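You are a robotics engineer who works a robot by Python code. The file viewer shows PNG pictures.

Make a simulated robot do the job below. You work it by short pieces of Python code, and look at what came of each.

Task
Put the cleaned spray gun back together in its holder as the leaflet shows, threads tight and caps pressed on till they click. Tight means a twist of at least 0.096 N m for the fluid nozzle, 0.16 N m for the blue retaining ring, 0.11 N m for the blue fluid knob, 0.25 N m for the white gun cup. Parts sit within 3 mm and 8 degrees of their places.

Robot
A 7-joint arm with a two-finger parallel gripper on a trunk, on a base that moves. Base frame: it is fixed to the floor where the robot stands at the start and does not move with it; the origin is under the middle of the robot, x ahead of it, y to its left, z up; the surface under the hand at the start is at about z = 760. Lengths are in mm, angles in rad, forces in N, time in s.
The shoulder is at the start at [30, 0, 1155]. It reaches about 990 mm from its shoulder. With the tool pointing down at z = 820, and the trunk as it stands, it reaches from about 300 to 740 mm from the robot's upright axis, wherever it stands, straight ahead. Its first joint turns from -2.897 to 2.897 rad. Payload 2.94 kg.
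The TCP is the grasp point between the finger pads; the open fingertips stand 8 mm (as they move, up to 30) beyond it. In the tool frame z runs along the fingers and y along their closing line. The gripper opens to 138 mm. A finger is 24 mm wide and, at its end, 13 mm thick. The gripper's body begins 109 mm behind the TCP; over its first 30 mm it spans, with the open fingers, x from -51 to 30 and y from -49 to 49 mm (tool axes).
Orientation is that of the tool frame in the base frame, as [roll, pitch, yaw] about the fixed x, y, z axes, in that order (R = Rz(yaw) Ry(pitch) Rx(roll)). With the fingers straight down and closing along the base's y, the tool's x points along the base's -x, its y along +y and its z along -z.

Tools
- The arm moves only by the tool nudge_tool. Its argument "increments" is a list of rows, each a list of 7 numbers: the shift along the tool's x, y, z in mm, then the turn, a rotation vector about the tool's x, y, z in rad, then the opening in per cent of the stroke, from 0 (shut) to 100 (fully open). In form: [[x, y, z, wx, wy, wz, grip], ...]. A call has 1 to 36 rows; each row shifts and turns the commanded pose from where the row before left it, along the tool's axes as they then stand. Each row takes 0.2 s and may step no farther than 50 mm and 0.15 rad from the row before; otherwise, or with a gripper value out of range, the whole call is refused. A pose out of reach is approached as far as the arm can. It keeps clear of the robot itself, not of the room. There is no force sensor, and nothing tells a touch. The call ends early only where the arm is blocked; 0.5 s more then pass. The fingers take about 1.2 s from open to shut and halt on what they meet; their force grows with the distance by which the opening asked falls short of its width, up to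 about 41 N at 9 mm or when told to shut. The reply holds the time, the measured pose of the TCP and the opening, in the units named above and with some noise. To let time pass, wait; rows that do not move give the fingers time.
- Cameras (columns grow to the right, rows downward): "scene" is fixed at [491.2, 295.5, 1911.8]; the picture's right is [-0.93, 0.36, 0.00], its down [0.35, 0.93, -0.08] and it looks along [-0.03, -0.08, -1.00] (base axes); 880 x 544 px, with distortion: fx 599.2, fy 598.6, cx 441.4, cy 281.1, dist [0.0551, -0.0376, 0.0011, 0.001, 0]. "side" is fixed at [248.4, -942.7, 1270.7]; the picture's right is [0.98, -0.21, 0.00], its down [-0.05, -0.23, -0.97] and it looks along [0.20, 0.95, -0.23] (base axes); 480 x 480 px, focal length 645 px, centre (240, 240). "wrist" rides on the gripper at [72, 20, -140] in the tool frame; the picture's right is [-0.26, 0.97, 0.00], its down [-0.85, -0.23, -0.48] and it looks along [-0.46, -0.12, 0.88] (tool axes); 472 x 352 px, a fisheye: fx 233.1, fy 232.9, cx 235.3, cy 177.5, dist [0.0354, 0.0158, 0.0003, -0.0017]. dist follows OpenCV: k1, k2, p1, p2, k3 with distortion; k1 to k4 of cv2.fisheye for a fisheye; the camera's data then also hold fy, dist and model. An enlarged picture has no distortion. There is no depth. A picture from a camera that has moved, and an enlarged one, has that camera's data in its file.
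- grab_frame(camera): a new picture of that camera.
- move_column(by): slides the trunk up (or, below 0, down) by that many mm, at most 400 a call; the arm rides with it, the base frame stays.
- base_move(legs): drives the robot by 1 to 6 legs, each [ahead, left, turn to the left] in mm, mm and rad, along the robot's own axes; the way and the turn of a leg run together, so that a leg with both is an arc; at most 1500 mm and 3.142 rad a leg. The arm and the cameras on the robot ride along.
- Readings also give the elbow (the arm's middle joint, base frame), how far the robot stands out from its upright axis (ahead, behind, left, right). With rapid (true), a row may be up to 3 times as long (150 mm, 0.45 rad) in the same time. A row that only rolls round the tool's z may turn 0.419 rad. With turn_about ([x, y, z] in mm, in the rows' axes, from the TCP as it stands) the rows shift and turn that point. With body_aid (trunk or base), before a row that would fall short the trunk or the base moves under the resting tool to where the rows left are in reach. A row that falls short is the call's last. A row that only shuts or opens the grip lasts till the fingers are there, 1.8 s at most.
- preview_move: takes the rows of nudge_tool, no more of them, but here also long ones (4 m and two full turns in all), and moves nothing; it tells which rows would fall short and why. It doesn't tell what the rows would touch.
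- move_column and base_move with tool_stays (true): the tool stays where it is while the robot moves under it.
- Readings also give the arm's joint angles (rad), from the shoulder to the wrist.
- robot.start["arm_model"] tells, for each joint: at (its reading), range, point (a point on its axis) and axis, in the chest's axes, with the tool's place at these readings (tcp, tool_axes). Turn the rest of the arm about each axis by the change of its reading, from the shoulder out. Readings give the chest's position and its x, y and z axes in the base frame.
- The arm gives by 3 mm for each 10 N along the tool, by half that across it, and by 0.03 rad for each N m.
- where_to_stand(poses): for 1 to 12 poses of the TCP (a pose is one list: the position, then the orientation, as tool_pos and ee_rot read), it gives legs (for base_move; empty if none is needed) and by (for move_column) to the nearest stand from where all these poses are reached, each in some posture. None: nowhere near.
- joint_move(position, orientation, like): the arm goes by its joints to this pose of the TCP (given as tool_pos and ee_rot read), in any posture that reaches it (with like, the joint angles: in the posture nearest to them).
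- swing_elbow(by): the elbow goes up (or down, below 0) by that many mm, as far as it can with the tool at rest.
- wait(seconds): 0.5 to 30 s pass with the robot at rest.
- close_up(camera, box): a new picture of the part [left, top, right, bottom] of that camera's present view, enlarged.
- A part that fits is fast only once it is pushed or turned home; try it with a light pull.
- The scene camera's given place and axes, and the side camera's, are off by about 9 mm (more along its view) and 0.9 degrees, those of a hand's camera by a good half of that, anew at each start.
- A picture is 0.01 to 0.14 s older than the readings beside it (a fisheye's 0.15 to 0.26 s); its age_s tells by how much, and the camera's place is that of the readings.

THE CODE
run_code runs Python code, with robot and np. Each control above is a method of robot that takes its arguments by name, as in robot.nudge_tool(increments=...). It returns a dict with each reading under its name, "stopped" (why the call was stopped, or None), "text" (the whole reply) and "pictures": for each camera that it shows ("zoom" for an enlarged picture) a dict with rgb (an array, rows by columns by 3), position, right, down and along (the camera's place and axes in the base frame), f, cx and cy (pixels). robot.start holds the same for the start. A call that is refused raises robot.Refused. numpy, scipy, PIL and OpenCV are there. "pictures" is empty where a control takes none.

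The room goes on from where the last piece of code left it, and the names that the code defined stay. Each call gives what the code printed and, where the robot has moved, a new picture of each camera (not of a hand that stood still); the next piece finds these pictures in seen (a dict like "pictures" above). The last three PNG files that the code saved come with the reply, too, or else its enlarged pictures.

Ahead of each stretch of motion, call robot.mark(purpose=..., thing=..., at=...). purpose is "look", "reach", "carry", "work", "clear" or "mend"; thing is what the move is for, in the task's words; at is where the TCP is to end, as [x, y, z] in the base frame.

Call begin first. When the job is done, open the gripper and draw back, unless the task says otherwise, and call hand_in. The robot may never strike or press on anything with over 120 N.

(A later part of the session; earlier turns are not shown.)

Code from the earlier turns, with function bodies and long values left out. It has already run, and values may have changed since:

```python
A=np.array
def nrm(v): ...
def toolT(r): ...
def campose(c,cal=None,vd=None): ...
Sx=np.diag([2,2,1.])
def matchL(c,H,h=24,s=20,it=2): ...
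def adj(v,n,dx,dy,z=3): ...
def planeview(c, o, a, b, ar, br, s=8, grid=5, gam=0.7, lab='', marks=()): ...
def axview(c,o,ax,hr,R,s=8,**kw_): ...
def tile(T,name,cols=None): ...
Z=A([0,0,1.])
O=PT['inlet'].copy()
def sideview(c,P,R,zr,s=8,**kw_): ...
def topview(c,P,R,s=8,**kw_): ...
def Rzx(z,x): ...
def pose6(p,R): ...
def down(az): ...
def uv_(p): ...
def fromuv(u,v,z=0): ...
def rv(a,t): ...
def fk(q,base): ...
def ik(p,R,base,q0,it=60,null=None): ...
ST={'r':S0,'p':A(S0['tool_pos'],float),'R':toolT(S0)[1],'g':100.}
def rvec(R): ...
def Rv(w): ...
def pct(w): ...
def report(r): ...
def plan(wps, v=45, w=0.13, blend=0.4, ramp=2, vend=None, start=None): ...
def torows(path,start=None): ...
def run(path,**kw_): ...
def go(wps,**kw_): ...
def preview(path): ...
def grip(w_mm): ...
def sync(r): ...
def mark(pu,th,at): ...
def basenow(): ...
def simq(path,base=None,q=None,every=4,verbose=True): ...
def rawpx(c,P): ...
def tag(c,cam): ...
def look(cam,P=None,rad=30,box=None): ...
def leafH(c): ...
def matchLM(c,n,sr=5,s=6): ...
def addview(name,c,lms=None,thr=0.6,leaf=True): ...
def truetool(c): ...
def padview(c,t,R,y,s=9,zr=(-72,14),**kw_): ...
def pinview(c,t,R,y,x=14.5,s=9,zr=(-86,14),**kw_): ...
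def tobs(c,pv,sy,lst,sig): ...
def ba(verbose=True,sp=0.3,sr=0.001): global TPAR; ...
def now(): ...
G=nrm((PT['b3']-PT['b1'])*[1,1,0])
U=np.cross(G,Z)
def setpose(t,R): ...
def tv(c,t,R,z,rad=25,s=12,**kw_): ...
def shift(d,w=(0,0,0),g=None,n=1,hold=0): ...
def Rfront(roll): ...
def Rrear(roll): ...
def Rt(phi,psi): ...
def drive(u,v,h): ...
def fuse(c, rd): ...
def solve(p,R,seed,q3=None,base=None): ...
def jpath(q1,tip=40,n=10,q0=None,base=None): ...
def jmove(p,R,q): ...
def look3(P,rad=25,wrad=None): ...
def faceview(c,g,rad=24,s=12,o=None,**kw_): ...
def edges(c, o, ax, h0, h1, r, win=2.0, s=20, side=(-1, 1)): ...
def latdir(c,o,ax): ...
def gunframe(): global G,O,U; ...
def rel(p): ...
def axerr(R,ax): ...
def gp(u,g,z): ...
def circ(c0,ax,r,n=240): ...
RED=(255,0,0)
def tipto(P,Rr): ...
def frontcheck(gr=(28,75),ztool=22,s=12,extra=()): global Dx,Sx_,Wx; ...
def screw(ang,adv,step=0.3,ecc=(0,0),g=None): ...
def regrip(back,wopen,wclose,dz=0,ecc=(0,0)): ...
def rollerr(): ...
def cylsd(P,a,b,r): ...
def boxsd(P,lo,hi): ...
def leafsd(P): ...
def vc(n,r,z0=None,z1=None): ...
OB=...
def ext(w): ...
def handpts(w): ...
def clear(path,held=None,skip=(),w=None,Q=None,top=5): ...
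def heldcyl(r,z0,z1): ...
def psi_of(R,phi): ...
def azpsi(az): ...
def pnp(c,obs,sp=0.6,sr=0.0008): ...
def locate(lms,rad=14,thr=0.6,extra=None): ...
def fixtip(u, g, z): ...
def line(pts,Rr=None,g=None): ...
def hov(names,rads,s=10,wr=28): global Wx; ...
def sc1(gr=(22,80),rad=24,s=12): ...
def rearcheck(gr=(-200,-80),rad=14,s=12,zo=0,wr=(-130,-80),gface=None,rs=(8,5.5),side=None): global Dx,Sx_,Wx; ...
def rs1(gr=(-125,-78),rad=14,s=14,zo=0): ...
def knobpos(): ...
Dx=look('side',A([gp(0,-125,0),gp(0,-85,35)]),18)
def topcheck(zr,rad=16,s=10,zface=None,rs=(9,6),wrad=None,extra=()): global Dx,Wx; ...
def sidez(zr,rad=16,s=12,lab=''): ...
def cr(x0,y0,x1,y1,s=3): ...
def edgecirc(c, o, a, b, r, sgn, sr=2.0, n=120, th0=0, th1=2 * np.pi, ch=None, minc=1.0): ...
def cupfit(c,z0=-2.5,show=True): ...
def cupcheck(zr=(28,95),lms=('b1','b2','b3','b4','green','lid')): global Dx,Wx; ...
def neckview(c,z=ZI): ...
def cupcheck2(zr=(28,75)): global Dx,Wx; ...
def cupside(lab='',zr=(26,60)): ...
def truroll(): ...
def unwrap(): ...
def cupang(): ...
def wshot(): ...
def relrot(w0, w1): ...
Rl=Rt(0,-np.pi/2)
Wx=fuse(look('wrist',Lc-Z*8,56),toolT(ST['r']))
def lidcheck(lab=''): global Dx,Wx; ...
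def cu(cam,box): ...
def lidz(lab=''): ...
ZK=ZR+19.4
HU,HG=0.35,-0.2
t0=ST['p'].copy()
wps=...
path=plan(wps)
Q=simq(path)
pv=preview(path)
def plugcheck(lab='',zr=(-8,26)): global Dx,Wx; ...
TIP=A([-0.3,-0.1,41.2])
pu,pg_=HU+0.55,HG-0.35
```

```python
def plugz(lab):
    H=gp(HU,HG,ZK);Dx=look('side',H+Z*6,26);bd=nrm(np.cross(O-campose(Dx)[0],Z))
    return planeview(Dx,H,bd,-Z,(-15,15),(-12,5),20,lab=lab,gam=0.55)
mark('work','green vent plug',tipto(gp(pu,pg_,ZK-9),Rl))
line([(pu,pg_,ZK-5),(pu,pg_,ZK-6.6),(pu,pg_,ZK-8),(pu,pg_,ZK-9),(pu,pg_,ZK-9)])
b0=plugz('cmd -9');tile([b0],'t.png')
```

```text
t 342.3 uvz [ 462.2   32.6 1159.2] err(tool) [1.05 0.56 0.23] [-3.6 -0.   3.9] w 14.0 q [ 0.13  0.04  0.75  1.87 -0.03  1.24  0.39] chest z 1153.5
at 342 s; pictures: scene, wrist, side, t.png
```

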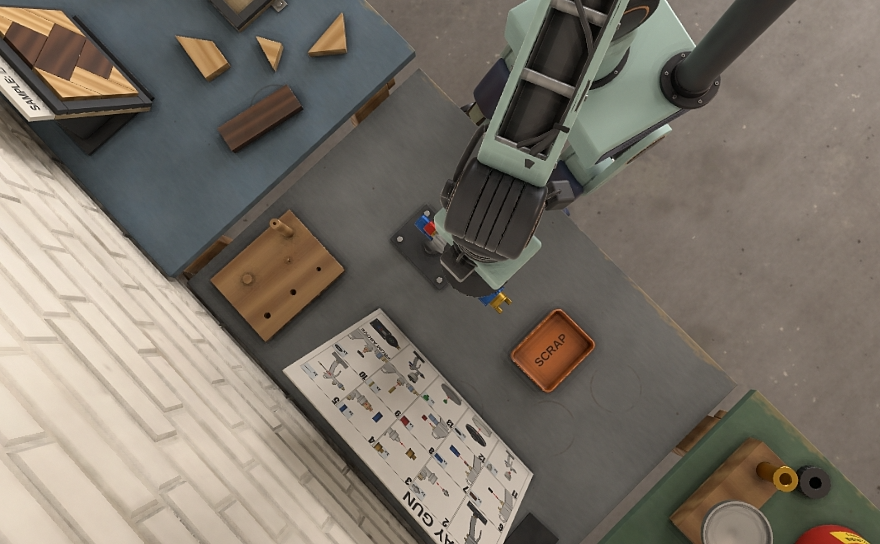

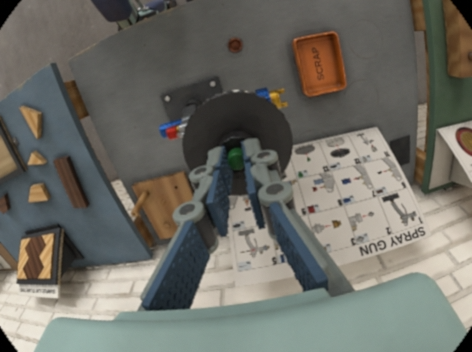

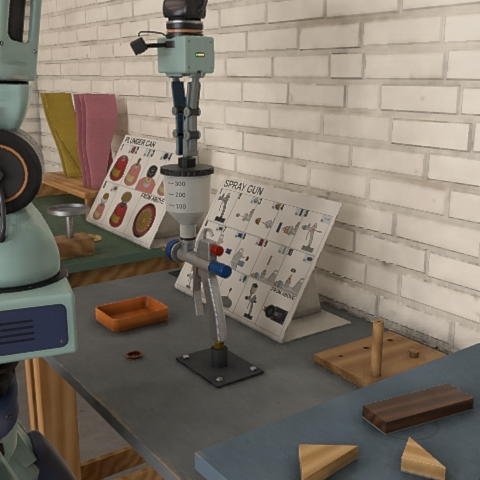

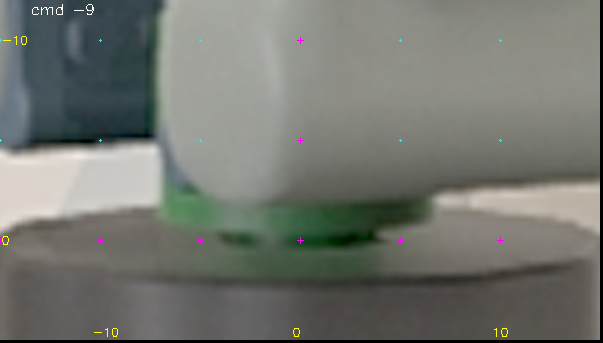

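```python
line([(pu,pg_,ZK-10.6),(pu,pg_,ZK-12.4),(pu,pg_,ZK-14.2),(pu,pg_,ZK-14.2)])
b1=plugz('pressed');tile([b0,b1],'t.png')
```

```text
t 343.2 uvz [ 463.1   31.3 1159. ] err(tool) [ 0.17 -0.69 -4.77] [-1.6 -5.   1.9] w 14.0 q [ 0.13  0.05  0.75  1.87 -0.03  1.23  0.4 ] chest z 1153.6
at 343 s; pictures: scene, wrist, side, t.png
```

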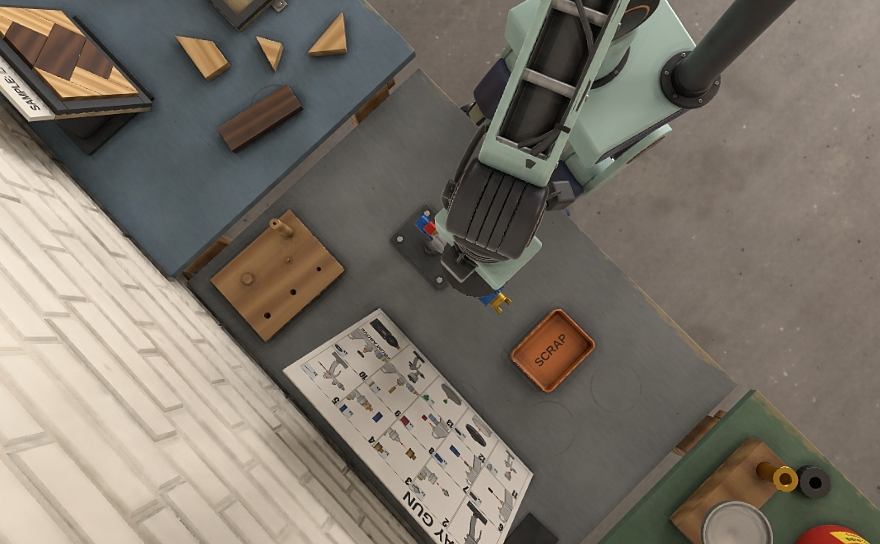

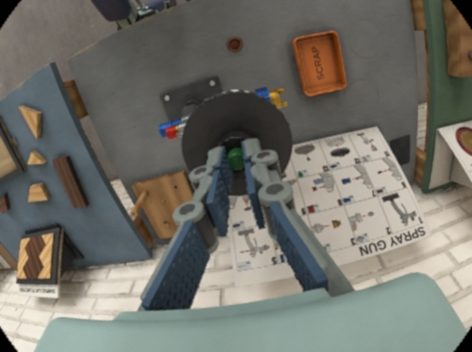

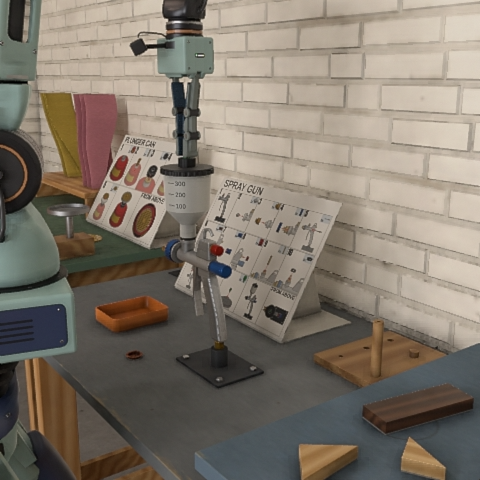

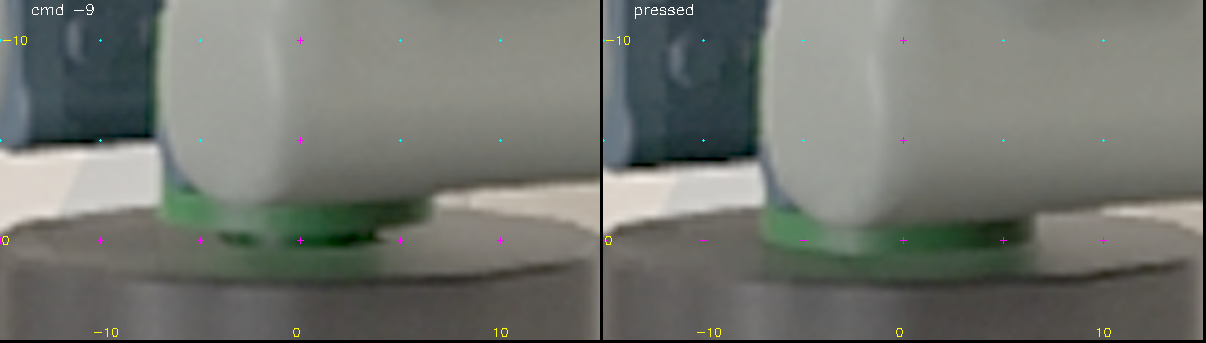

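```python
line([(pu,pg_,ZK-11.5),(pu,pg_,ZK-9),(pu,pg_,ZK-7.5),(pu,pg_,ZK-6.6),(pu,pg_,ZK-6.6)])
b2=plugz('pull');tile([b1,b2],'t.png')
```

```text
t 344.4 uvz [ 461.6   32.3 1161.3] err(tool) [1.71 0.3  0.53] [-2.6 -3.  -0.1] w 14.0 q [ 0.13  0.04  0.75  1.86 -0.03  1.25  0.39] chest z 1153.4
at 344 s; pictures: scene, wrist, side, t.png
```

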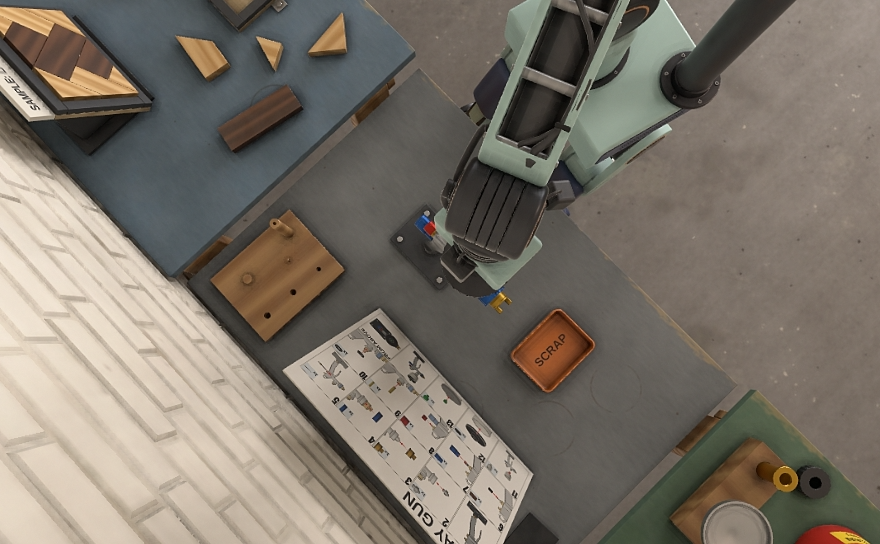

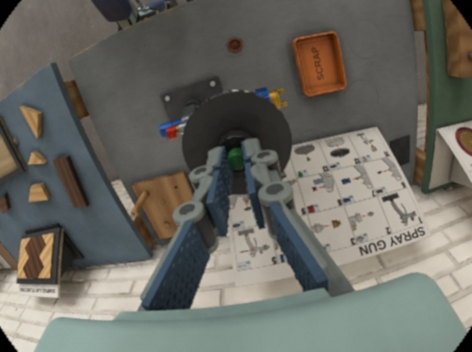

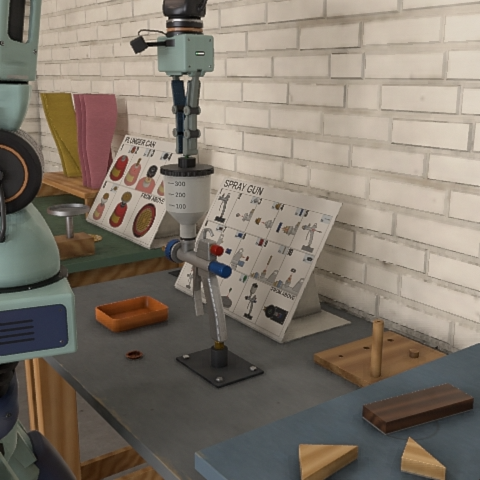

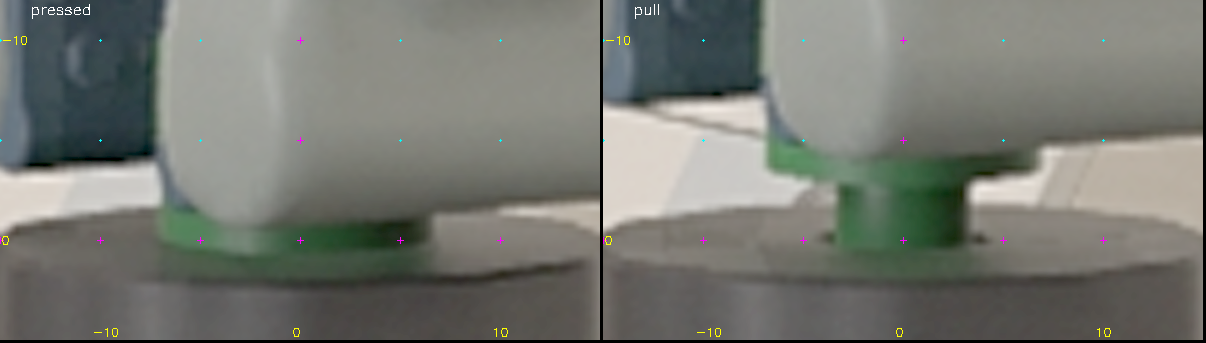

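```python
mark('work','green vent plug',tipto(gp(pu,pg_,ZK+1),Rl))
line([(pu,pg_,ZK-5),(pu,pg_,ZK-2.6),(pu,pg_,ZK-0.6),(pu,pg_,ZK+0.6),(pu,pg_,ZK+0.6)])
t,R=plugcheck(zr=(-8,20))
```

```text
t 345.4 uvz [ 462.3   32.  1167.7] err(tool) [ 0.97 -0.02  1.33] [-1.6 -2.   1.9] w 14.0 q [ 0.13  0.04  0.75  1.84 -0.03  1.27  0.39] chest z 1152.3 
tip by readings [-0.32  0.29 -0.05] cmd [ 0.55 -0.35  0.6 ] tilt [1.5 2.8] side dir [ 0.86 -0.52] wrist dir [-0.26 -0.97]
at 345 s; pictures: scene, wrist, side, t.png
```

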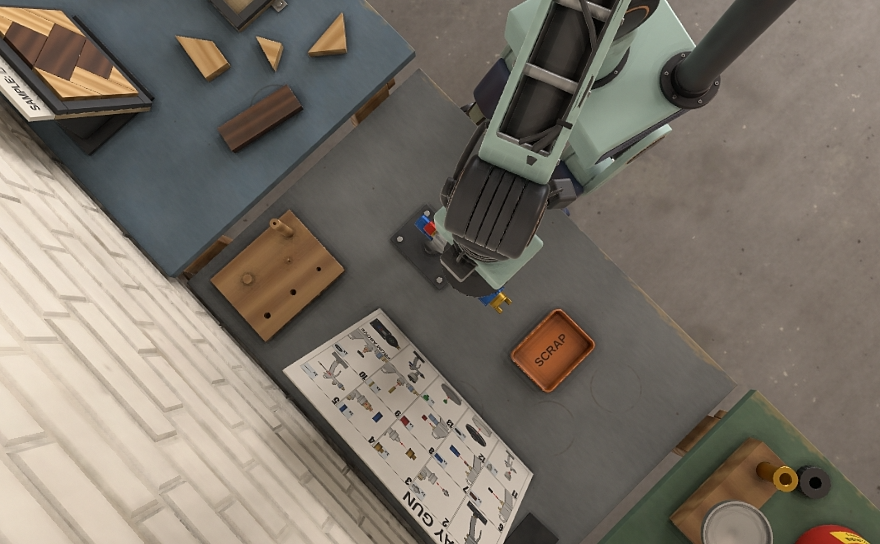

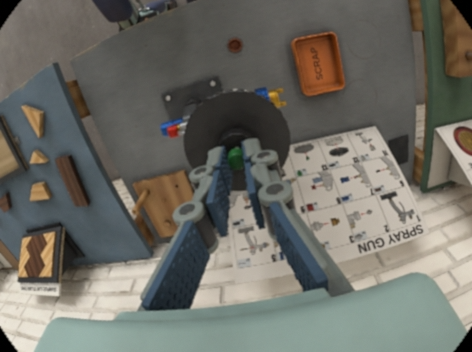

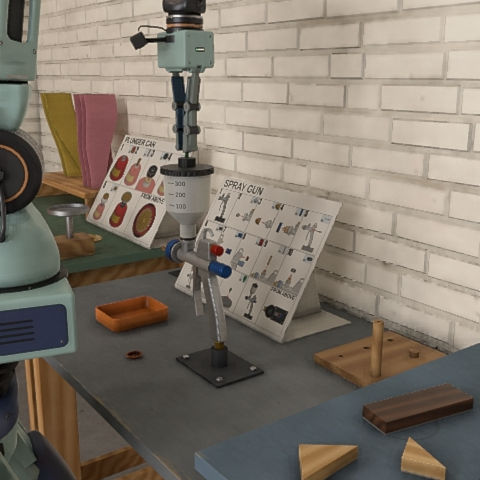

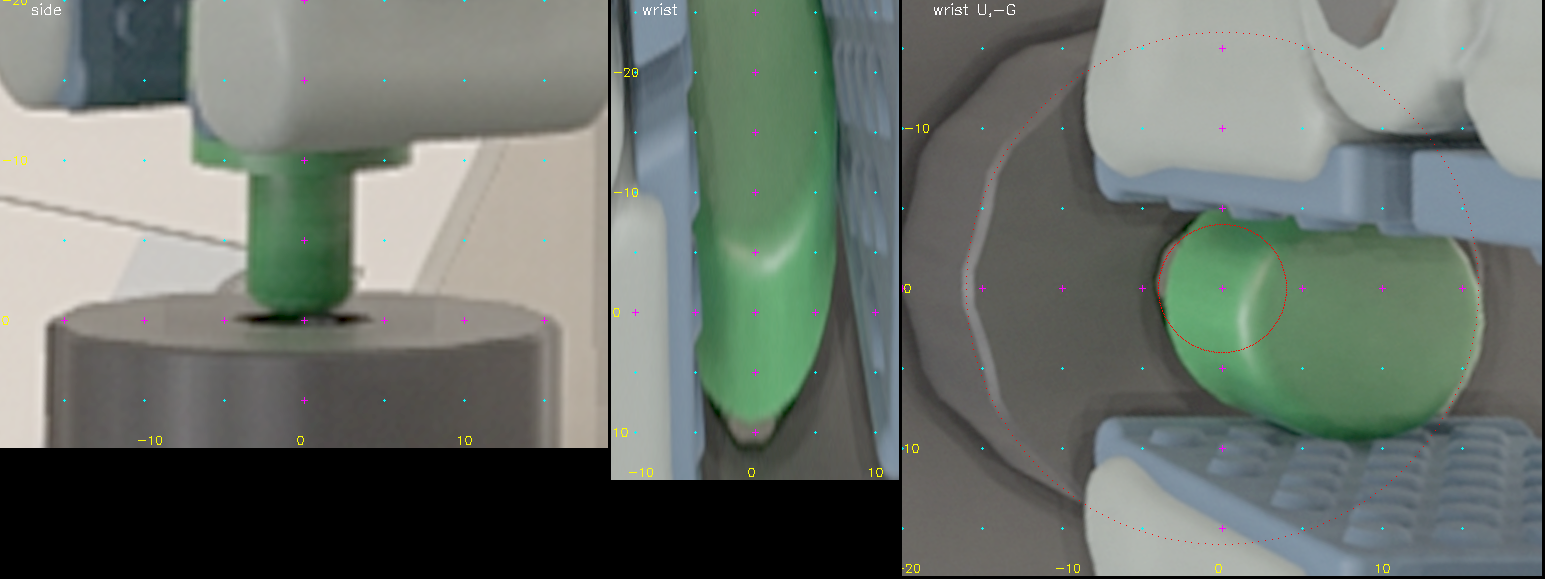

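```python
mark('work','green vent plug',tipto(gp(pu,pg_,ZK-9),Rl))
line([(pu,pg_,ZK-0.3),(pu,pg_,ZK-1.8),(pu,pg_,ZK-3.8),(pu,pg_,ZK-5.8),(pu,pg_,ZK-7.6),(pu,pg_,ZK-9),(pu,pg_,ZK-9.6),(pu,pg_,ZK-9.6)])
b0=plugz('cmd -9.6');tile([b0],'t.png')
```

```text
t 347.1 uvz [ 464.1   32.7 1158.8] err(tool) [-0.83  0.63  0.03] [-1.6 -2.   1.9] w 14.0 q [ 0.12  0.05  0.75  1.87 -0.03  1.24  0.4 ] chest z 1152.3
at 347 s; pictures: scene, wrist, side, t.png
```

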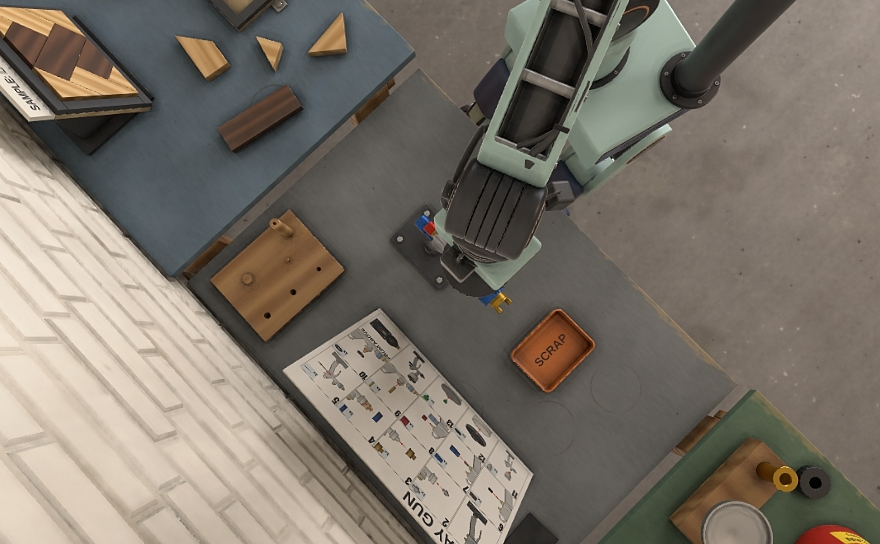

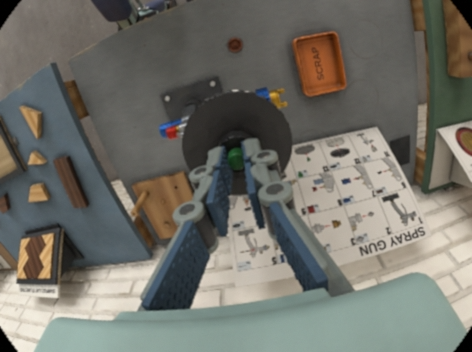

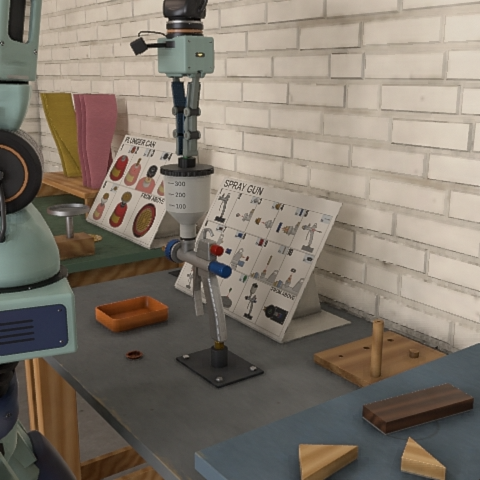

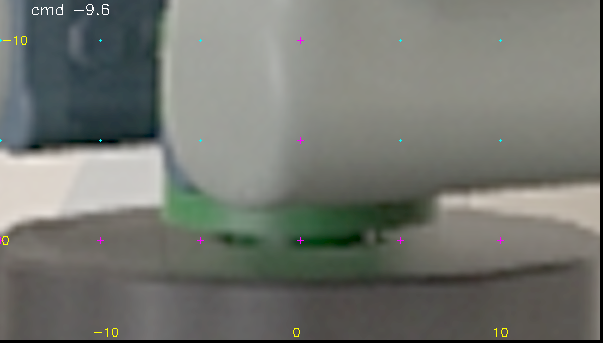

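```python
line([(pu,pg_,ZK-10.4),(pu,pg_,ZK-11.2),(pu,pg_,ZK-11.2)])
b1=plugz('cmd -11.2')
line([(pu,pg_,ZK-12.8),(pu,pg_,ZK-14.4),(pu,pg_,ZK-15.2),(pu,pg_,ZK-15.2)])
b2=plugz('cmd -15.2');tile([b0,b1,b2],'t.png')
```

```text
t 347.8 uvz [ 464.1   32.8 1158.3] err(tool) [-0.78  0.76 -1.07] [-1.6 -3.   1.9] w 14.0 q [ 0.12  0.05  0.75  1.87 -0.03  1.24  0.4 ] chest z 1152.4 
t 348.7 uvz [ 462.6   32.2 1159.1] err(tool) [ 0.67  0.18 -5.87] [-2.6 -5.  -0.1] w 14.0 q [ 0.12  0.05  0.75  1.87 -0.03  1.24  0.4 ] chest z 1152.9
at 349 s; pictures: scene, wrist, side, t.png
```

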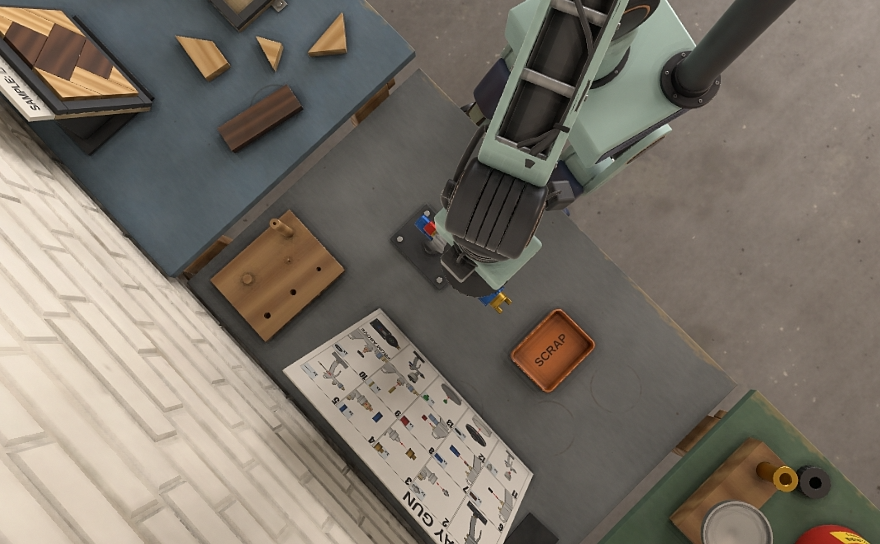

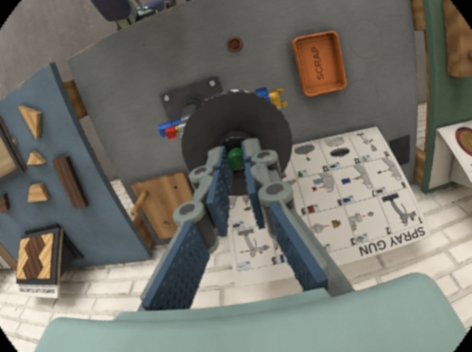

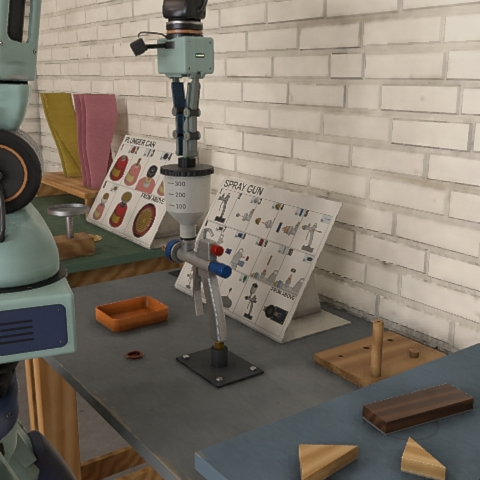

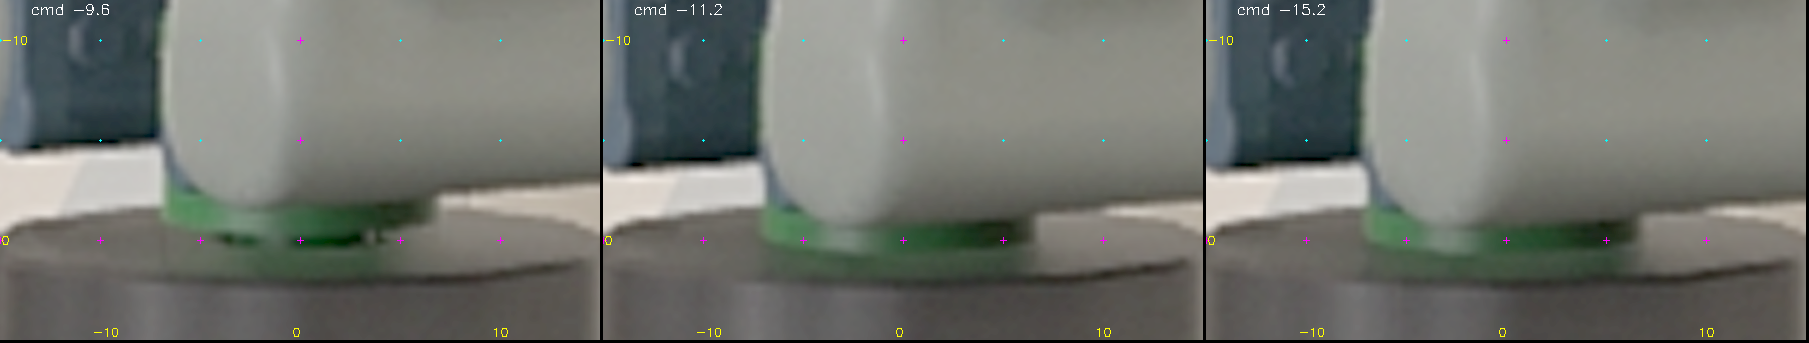

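```python
line([(pu,pg_,ZK-13),(pu,pg_,ZK-11),(pu,pg_,ZK-9.6),(pu,pg_,ZK-8.8),(pu,pg_,ZK-8.8)])
b3=plugz('cmd -8.8');tile([b2,b3],'t.png')
```

```text
t 349.8 uvz [ 462.7   32.3 1159.2] err(tool) [0.63 0.27 0.43] [-1.6 -3.   1.9] w 14.0 q [ 0.12  0.04  0.75  1.87 -0.03  1.24  0.4 ] chest z 1152.2
at 350 s; pictures: scene, wrist, side, t.png
```

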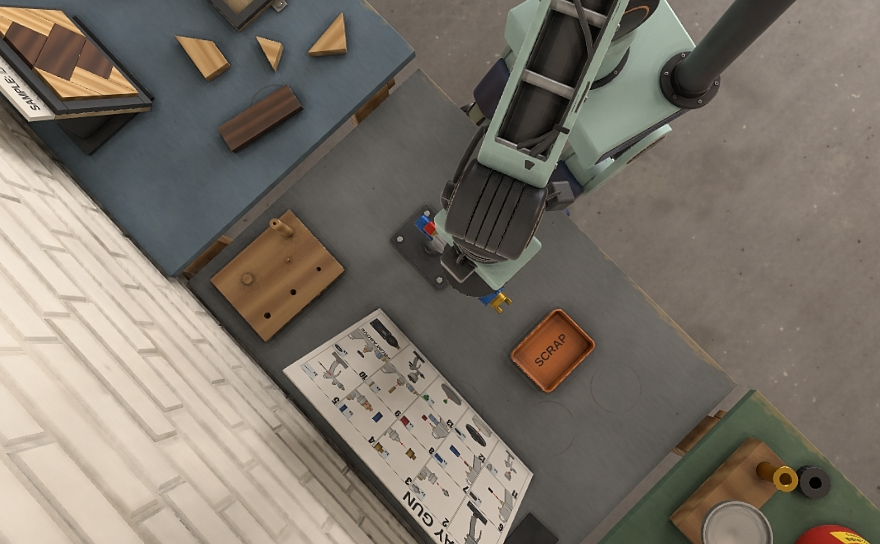

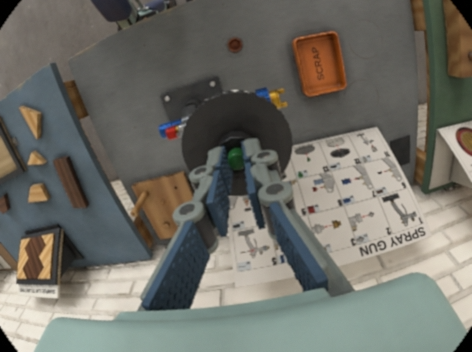

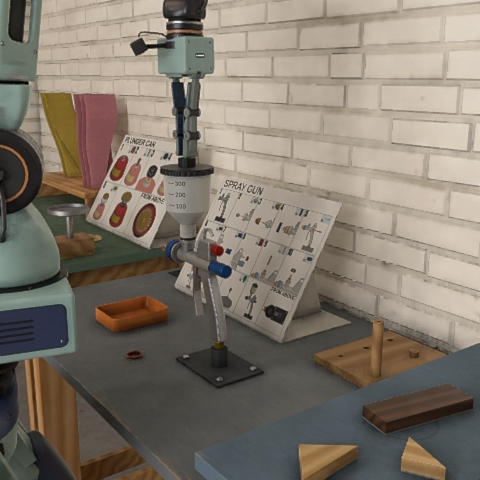

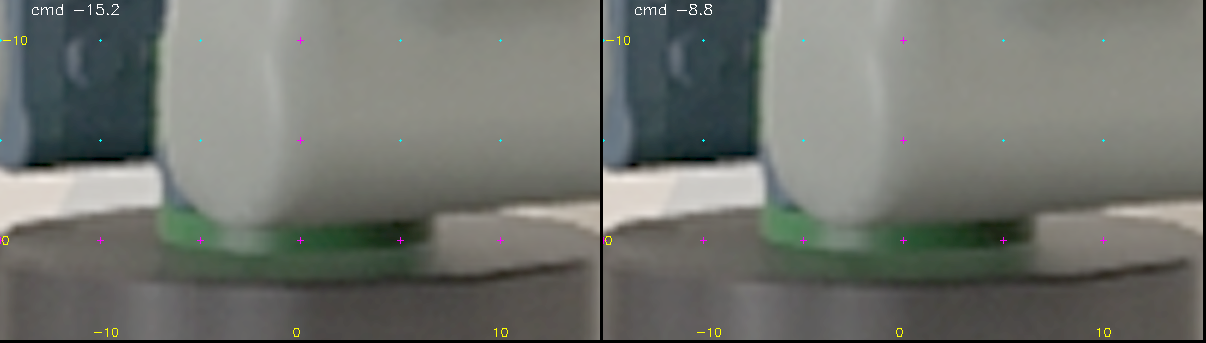

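```python
line([(pu,pg_,ZK-8.4),(pu,pg_,ZK-8.0),(pu,pg_,ZK-8.0),(pu,pg_,ZK-8.0)])
b4=plugz('cmd -8.0');tile([b3,b4],'t.png')
```

```text
t 350.7 uvz [ 462.7   32.3 1159.2] err(tool) [0.63 0.27 1.23] [-1.6 -2.   1.9] w 14.0 q [ 0.12  0.04  0.75  1.87 -0.03  1.24  0.4 ] chest z 1152.2
at 351 s; pictures: scene, wrist, side, t.png
```

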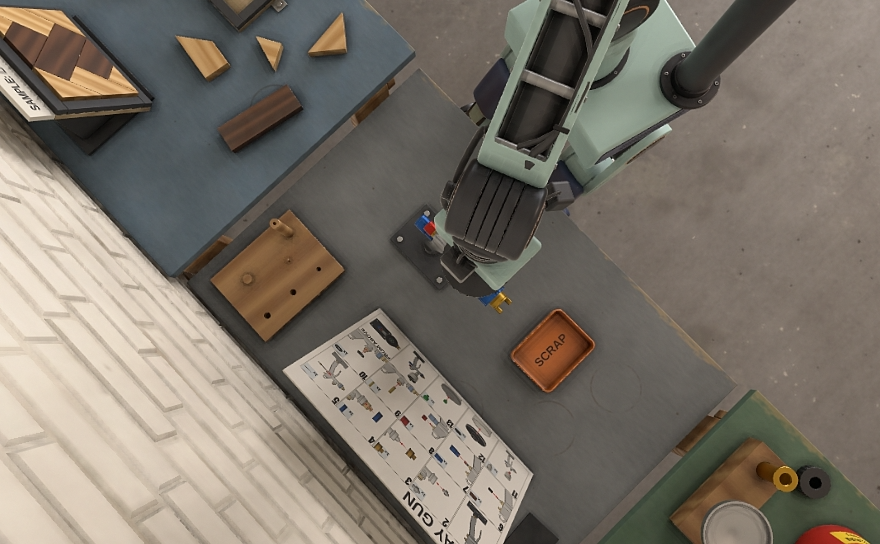

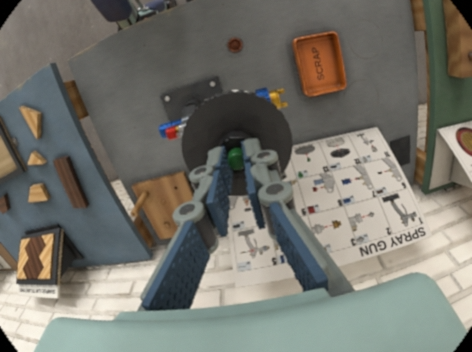

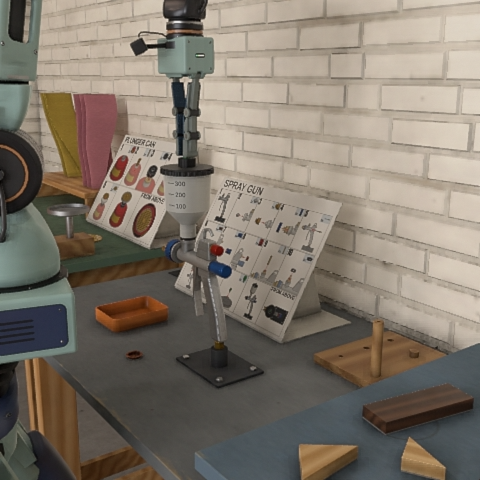

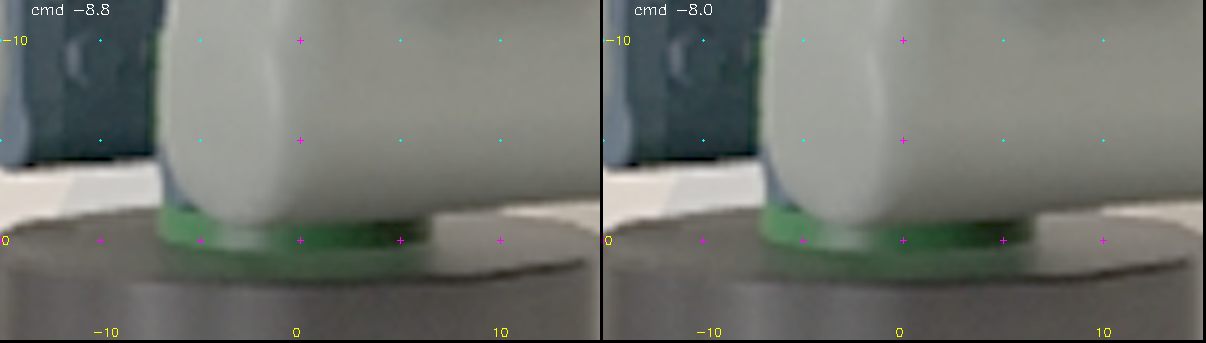

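```python
mark('clear','green vent plug',ST['p'])
grip(30)
b5=plugz('open');tile([b4,b5],'t.png')
pend=gp(-25,-135,ZK+85)
wps=[(ST['p']+Z*32,Rl,pct(45),14),(pend,Rl,pct(100),35)]
path=plan(wps);Q=simq(path);clear(path,Q=Q,top=4)
```

```text
t 351.7 uvz [ 462.3   32.5 1160.7] err(tool) [ 1.    0.43 -0.27] [-1.6 -3.   1.9] w 29.7 q [ 0.12  0.04  0.75  1.87 -0.03  1.24  0.39] chest z 1152.3 
0 [ 463.3   32.  1164.6] [ 0.12  0.05  0.75  1.85 -0.03  1.26  0.4 ] elbow [ 145.7  -99.3 1510.8] 
4 [ 455.   -11.5 1198.8] [ 0.2  -0.05  0.68  1.83  0.03  1.35  0.22] elbow [ 115.   -90.4 1513.2] 
8 [ 437.7 -102.5 1212.2] [ 0.32 -0.15  0.5   1.88  0.07  1.39 -0.07] elbow [  88.   -80.2 1512.8] 
clearance [((7.6, 0), 'lidgun'), ((26.9, 0), 'cupgun'), ((123.5, 0), 'hook'), ((130.1, 0), 'filter')] rows 9
at 352 s; pictures: scene, wrist, side, t.png
```

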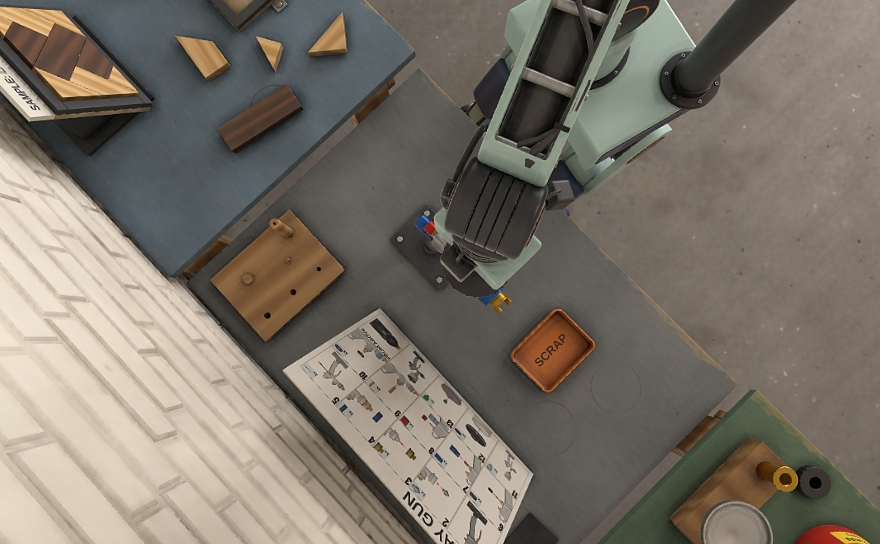

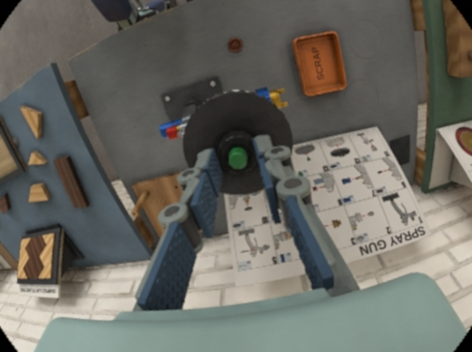

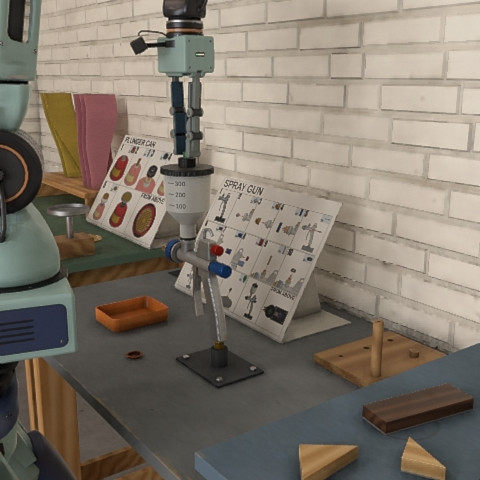

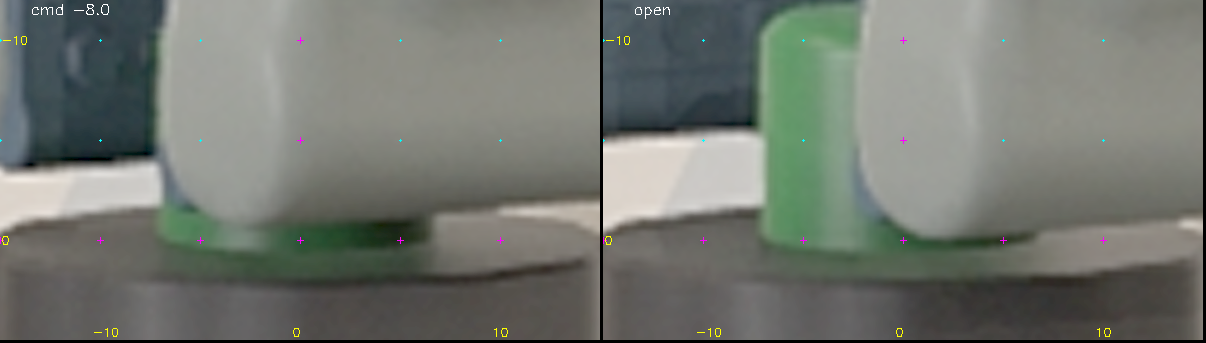

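```python
mark('clear','spray gun',pend)
run(path)
Dx=look('side',A([gp(0,90,-10),gp(0,-125,-10),gp(0,0,200),gp(0,-70,-190)]),55)
Sx=look('scene',A([gp(0,90,0),gp(0,-125,0),gp(0,0,200)]),55)
bd=nrm(np.cross(O-campose(Dx)[0],Z))
tile([planeview(Dx,O,bd,-Z,(-75,110),(-205,90),3.6,grid=0),planeview(Sx,O+Z*10,U,-G,(-75,75),(-100,140),4.4,grid=0)],'t.png')
```

```text
t 354.5 uvz [ 449.5  -34.9 1201. ] err(tool) [-11.81  67.67  11.23] [-6.6 -3.  -1.1] w 95.7 q [-0.22 -0.07  0.2   1.86  0.02  1.35  0.18] chest z 1153.1 STOPPED stopped in row 8: the arm was blocked (arm near the robot's body); the commanded pose is now the measured one
time_s: 354.5
tool_pos: [426.8, 145.3, 1201.0]
ee_rot: [3.135, 0.003, -2.735]
gripper_width: 95.7
joint angles: [-0.22, -0.073, 0.204, 1.855, 0.021, 1.353, 0.176]
elbow: [136.5, -47.9, 1513.5]
joints allow a turn about the tool's z of: [0.524, -3.142]
trunk travel left (down, up): [-373.0, 81.0]
robot x, y, heading: [104.1, -61.4, 0.164]
stands out: [408.0, 283.0, 283.0, 283.0]
chest position: [104.2, -64.3, 1153.1]
chest axes: [[0.9862, 0.1655, 0.0001], [-0.1655, 0.9862, 0.0007], [0.0, -0.0007, 1.0]]
stopped in row 8: the arm was blocked (arm near the robot's body); the commanded pose is now the measured one
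Traceback (most recent call last):
  File "code178", line 2, in <module>
    run(path)
    ~~~^^^^^^
  File "code14", line 55, in run
    if r['stopped'] is not None: print(r['text']);raise RuntimeError('stopped')
                                                  ^^^^^^^^^^^^^^^^^^^^^^^^^^^^^
RuntimeError: stopped
at 354 s; pictures: scene, wrist, side
```

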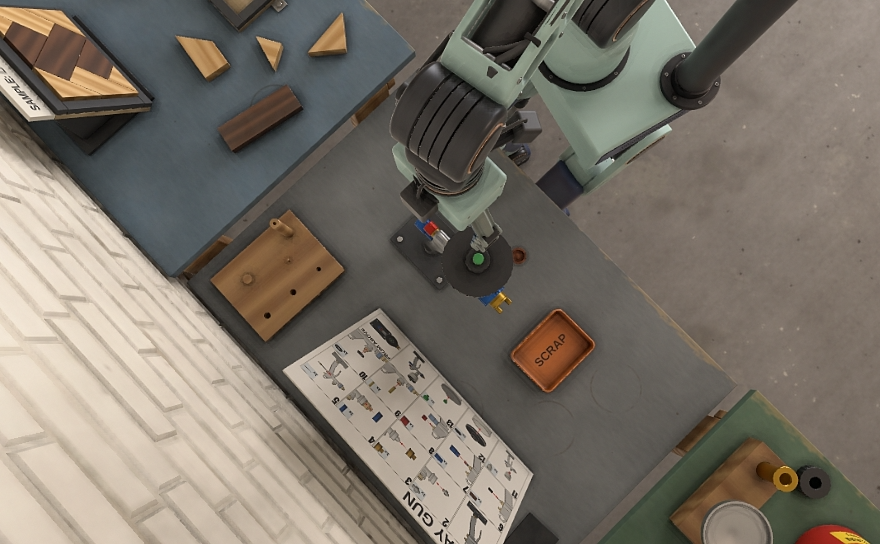

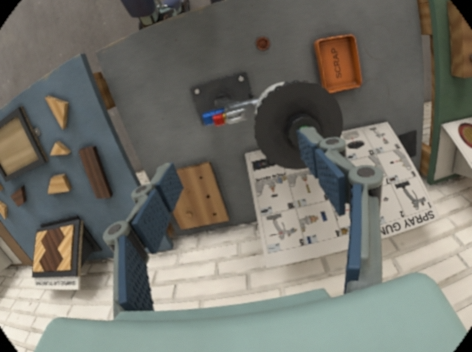

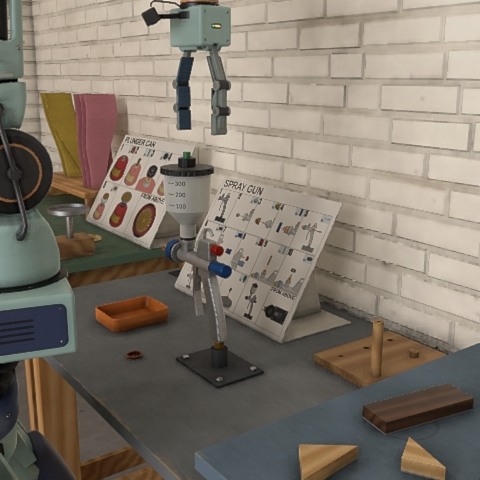

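```python
setpose(*toolT(ST['r']));ST['g']=pct(96)
pend=fromuv(545,-125)+Z*1205
path=plan([(pend,Rl,pct(100),32)]);Q=simq(path,every=2);clear(path,Q=Q,top=3);pv=preview(path)
```

```text
0 [ 455.9  -40.9 1201.3] [-0.21 -0.06  0.2   1.85  0.02  1.35  0.16] elbow [ 110.8 -100.9 1514.5] 
2 [ 487.7  -70.9 1202.6] [-0.18  0.02  0.16  1.76  0.    1.36  0.09] elbow [ 139.2 -104.5 1512.5] 
4 [ 525.9 -107.  1204.2] [-0.13  0.12  0.12  1.64 -0.01  1.39  0.01] elbow [ 175.5 -111.4 1506.6] 
6 [ 545. -125. 1205.] [-0.11  0.17  0.1   1.57 -0.02  1.4  -0.02] elbow [ 194.4 -116.  1501.9] 
clearance [((52.9, 0), 'lidgun'), ((72.2, 0), 'cupgun'), ((168.3, 1), 'hook')] rows 7
7 rows; every row is in reach
at 354 s; pictures: scene, wrist, side
```

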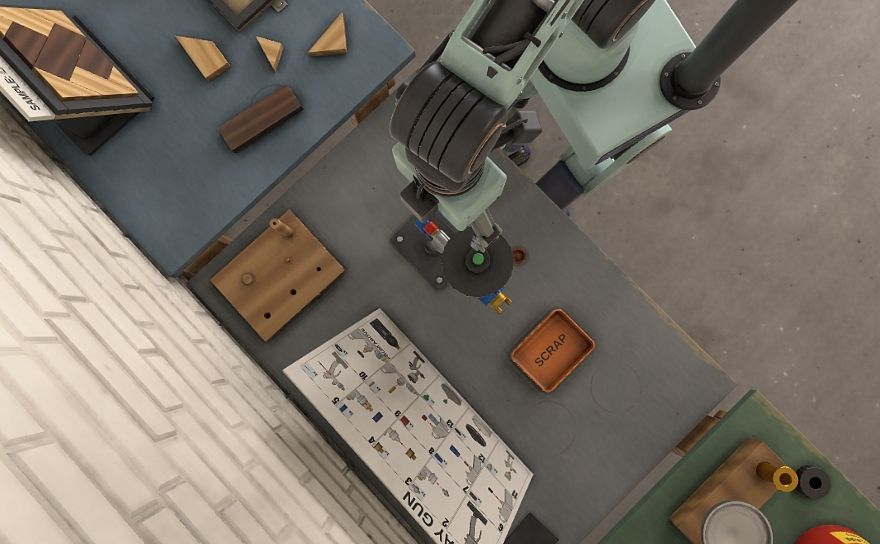

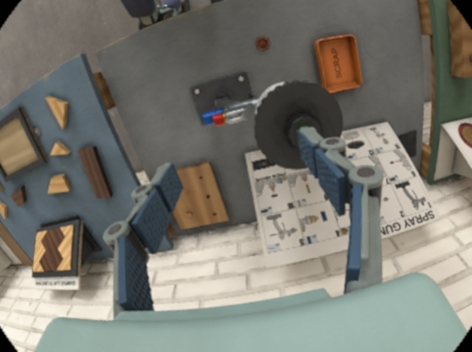

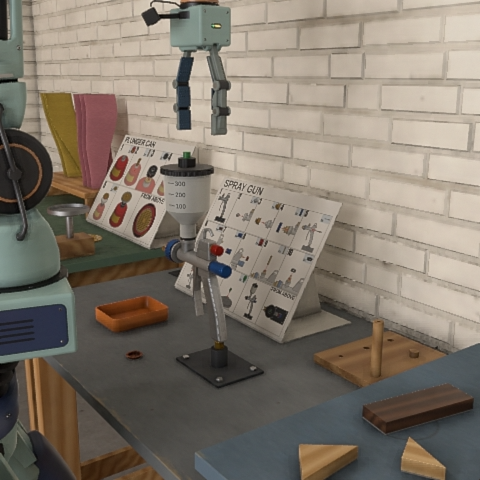

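```python
mark('clear','spray gun',pend)
run(path)
Dx=look('side',A([gp(0,90,-10),gp(0,-125,-10),gp(0,0,200),gp(0,-70,-90)]),55)
Sx=look('scene',A([gp(0,90,0),gp(0,-125,0),gp(0,0,200)]),55)
bd=nrm(np.cross(O-campose(Dx)[0],Z))
tile([planeview(Dx,O,bd,-Z,(-75,110),(-205,90),3.6,grid=0),planeview(Sx,O+Z*10,U,-G,(-75,75),(-100,140),4.4,grid=0)],'t.png')
S0=robot.start['pictures']['scene']['rgb'];S1=robot.grab_frame(camera='scene')['pictures']['scene']['rgb']
tile([S0,S1],'t2.png')
```

```text
t 356.3 uvz [ 546.9 -125.2 1206. ] err(tool) [-1.87 -0.18 -1.  ] [ 1.6  4.  -4.1] w 99.9 q [-0.11  0.18  0.1   1.56 -0.02  1.41 -0.03] chest z 1150.9
at 356 s; pictures: scene, wrist, side, t.png, t2.png
```

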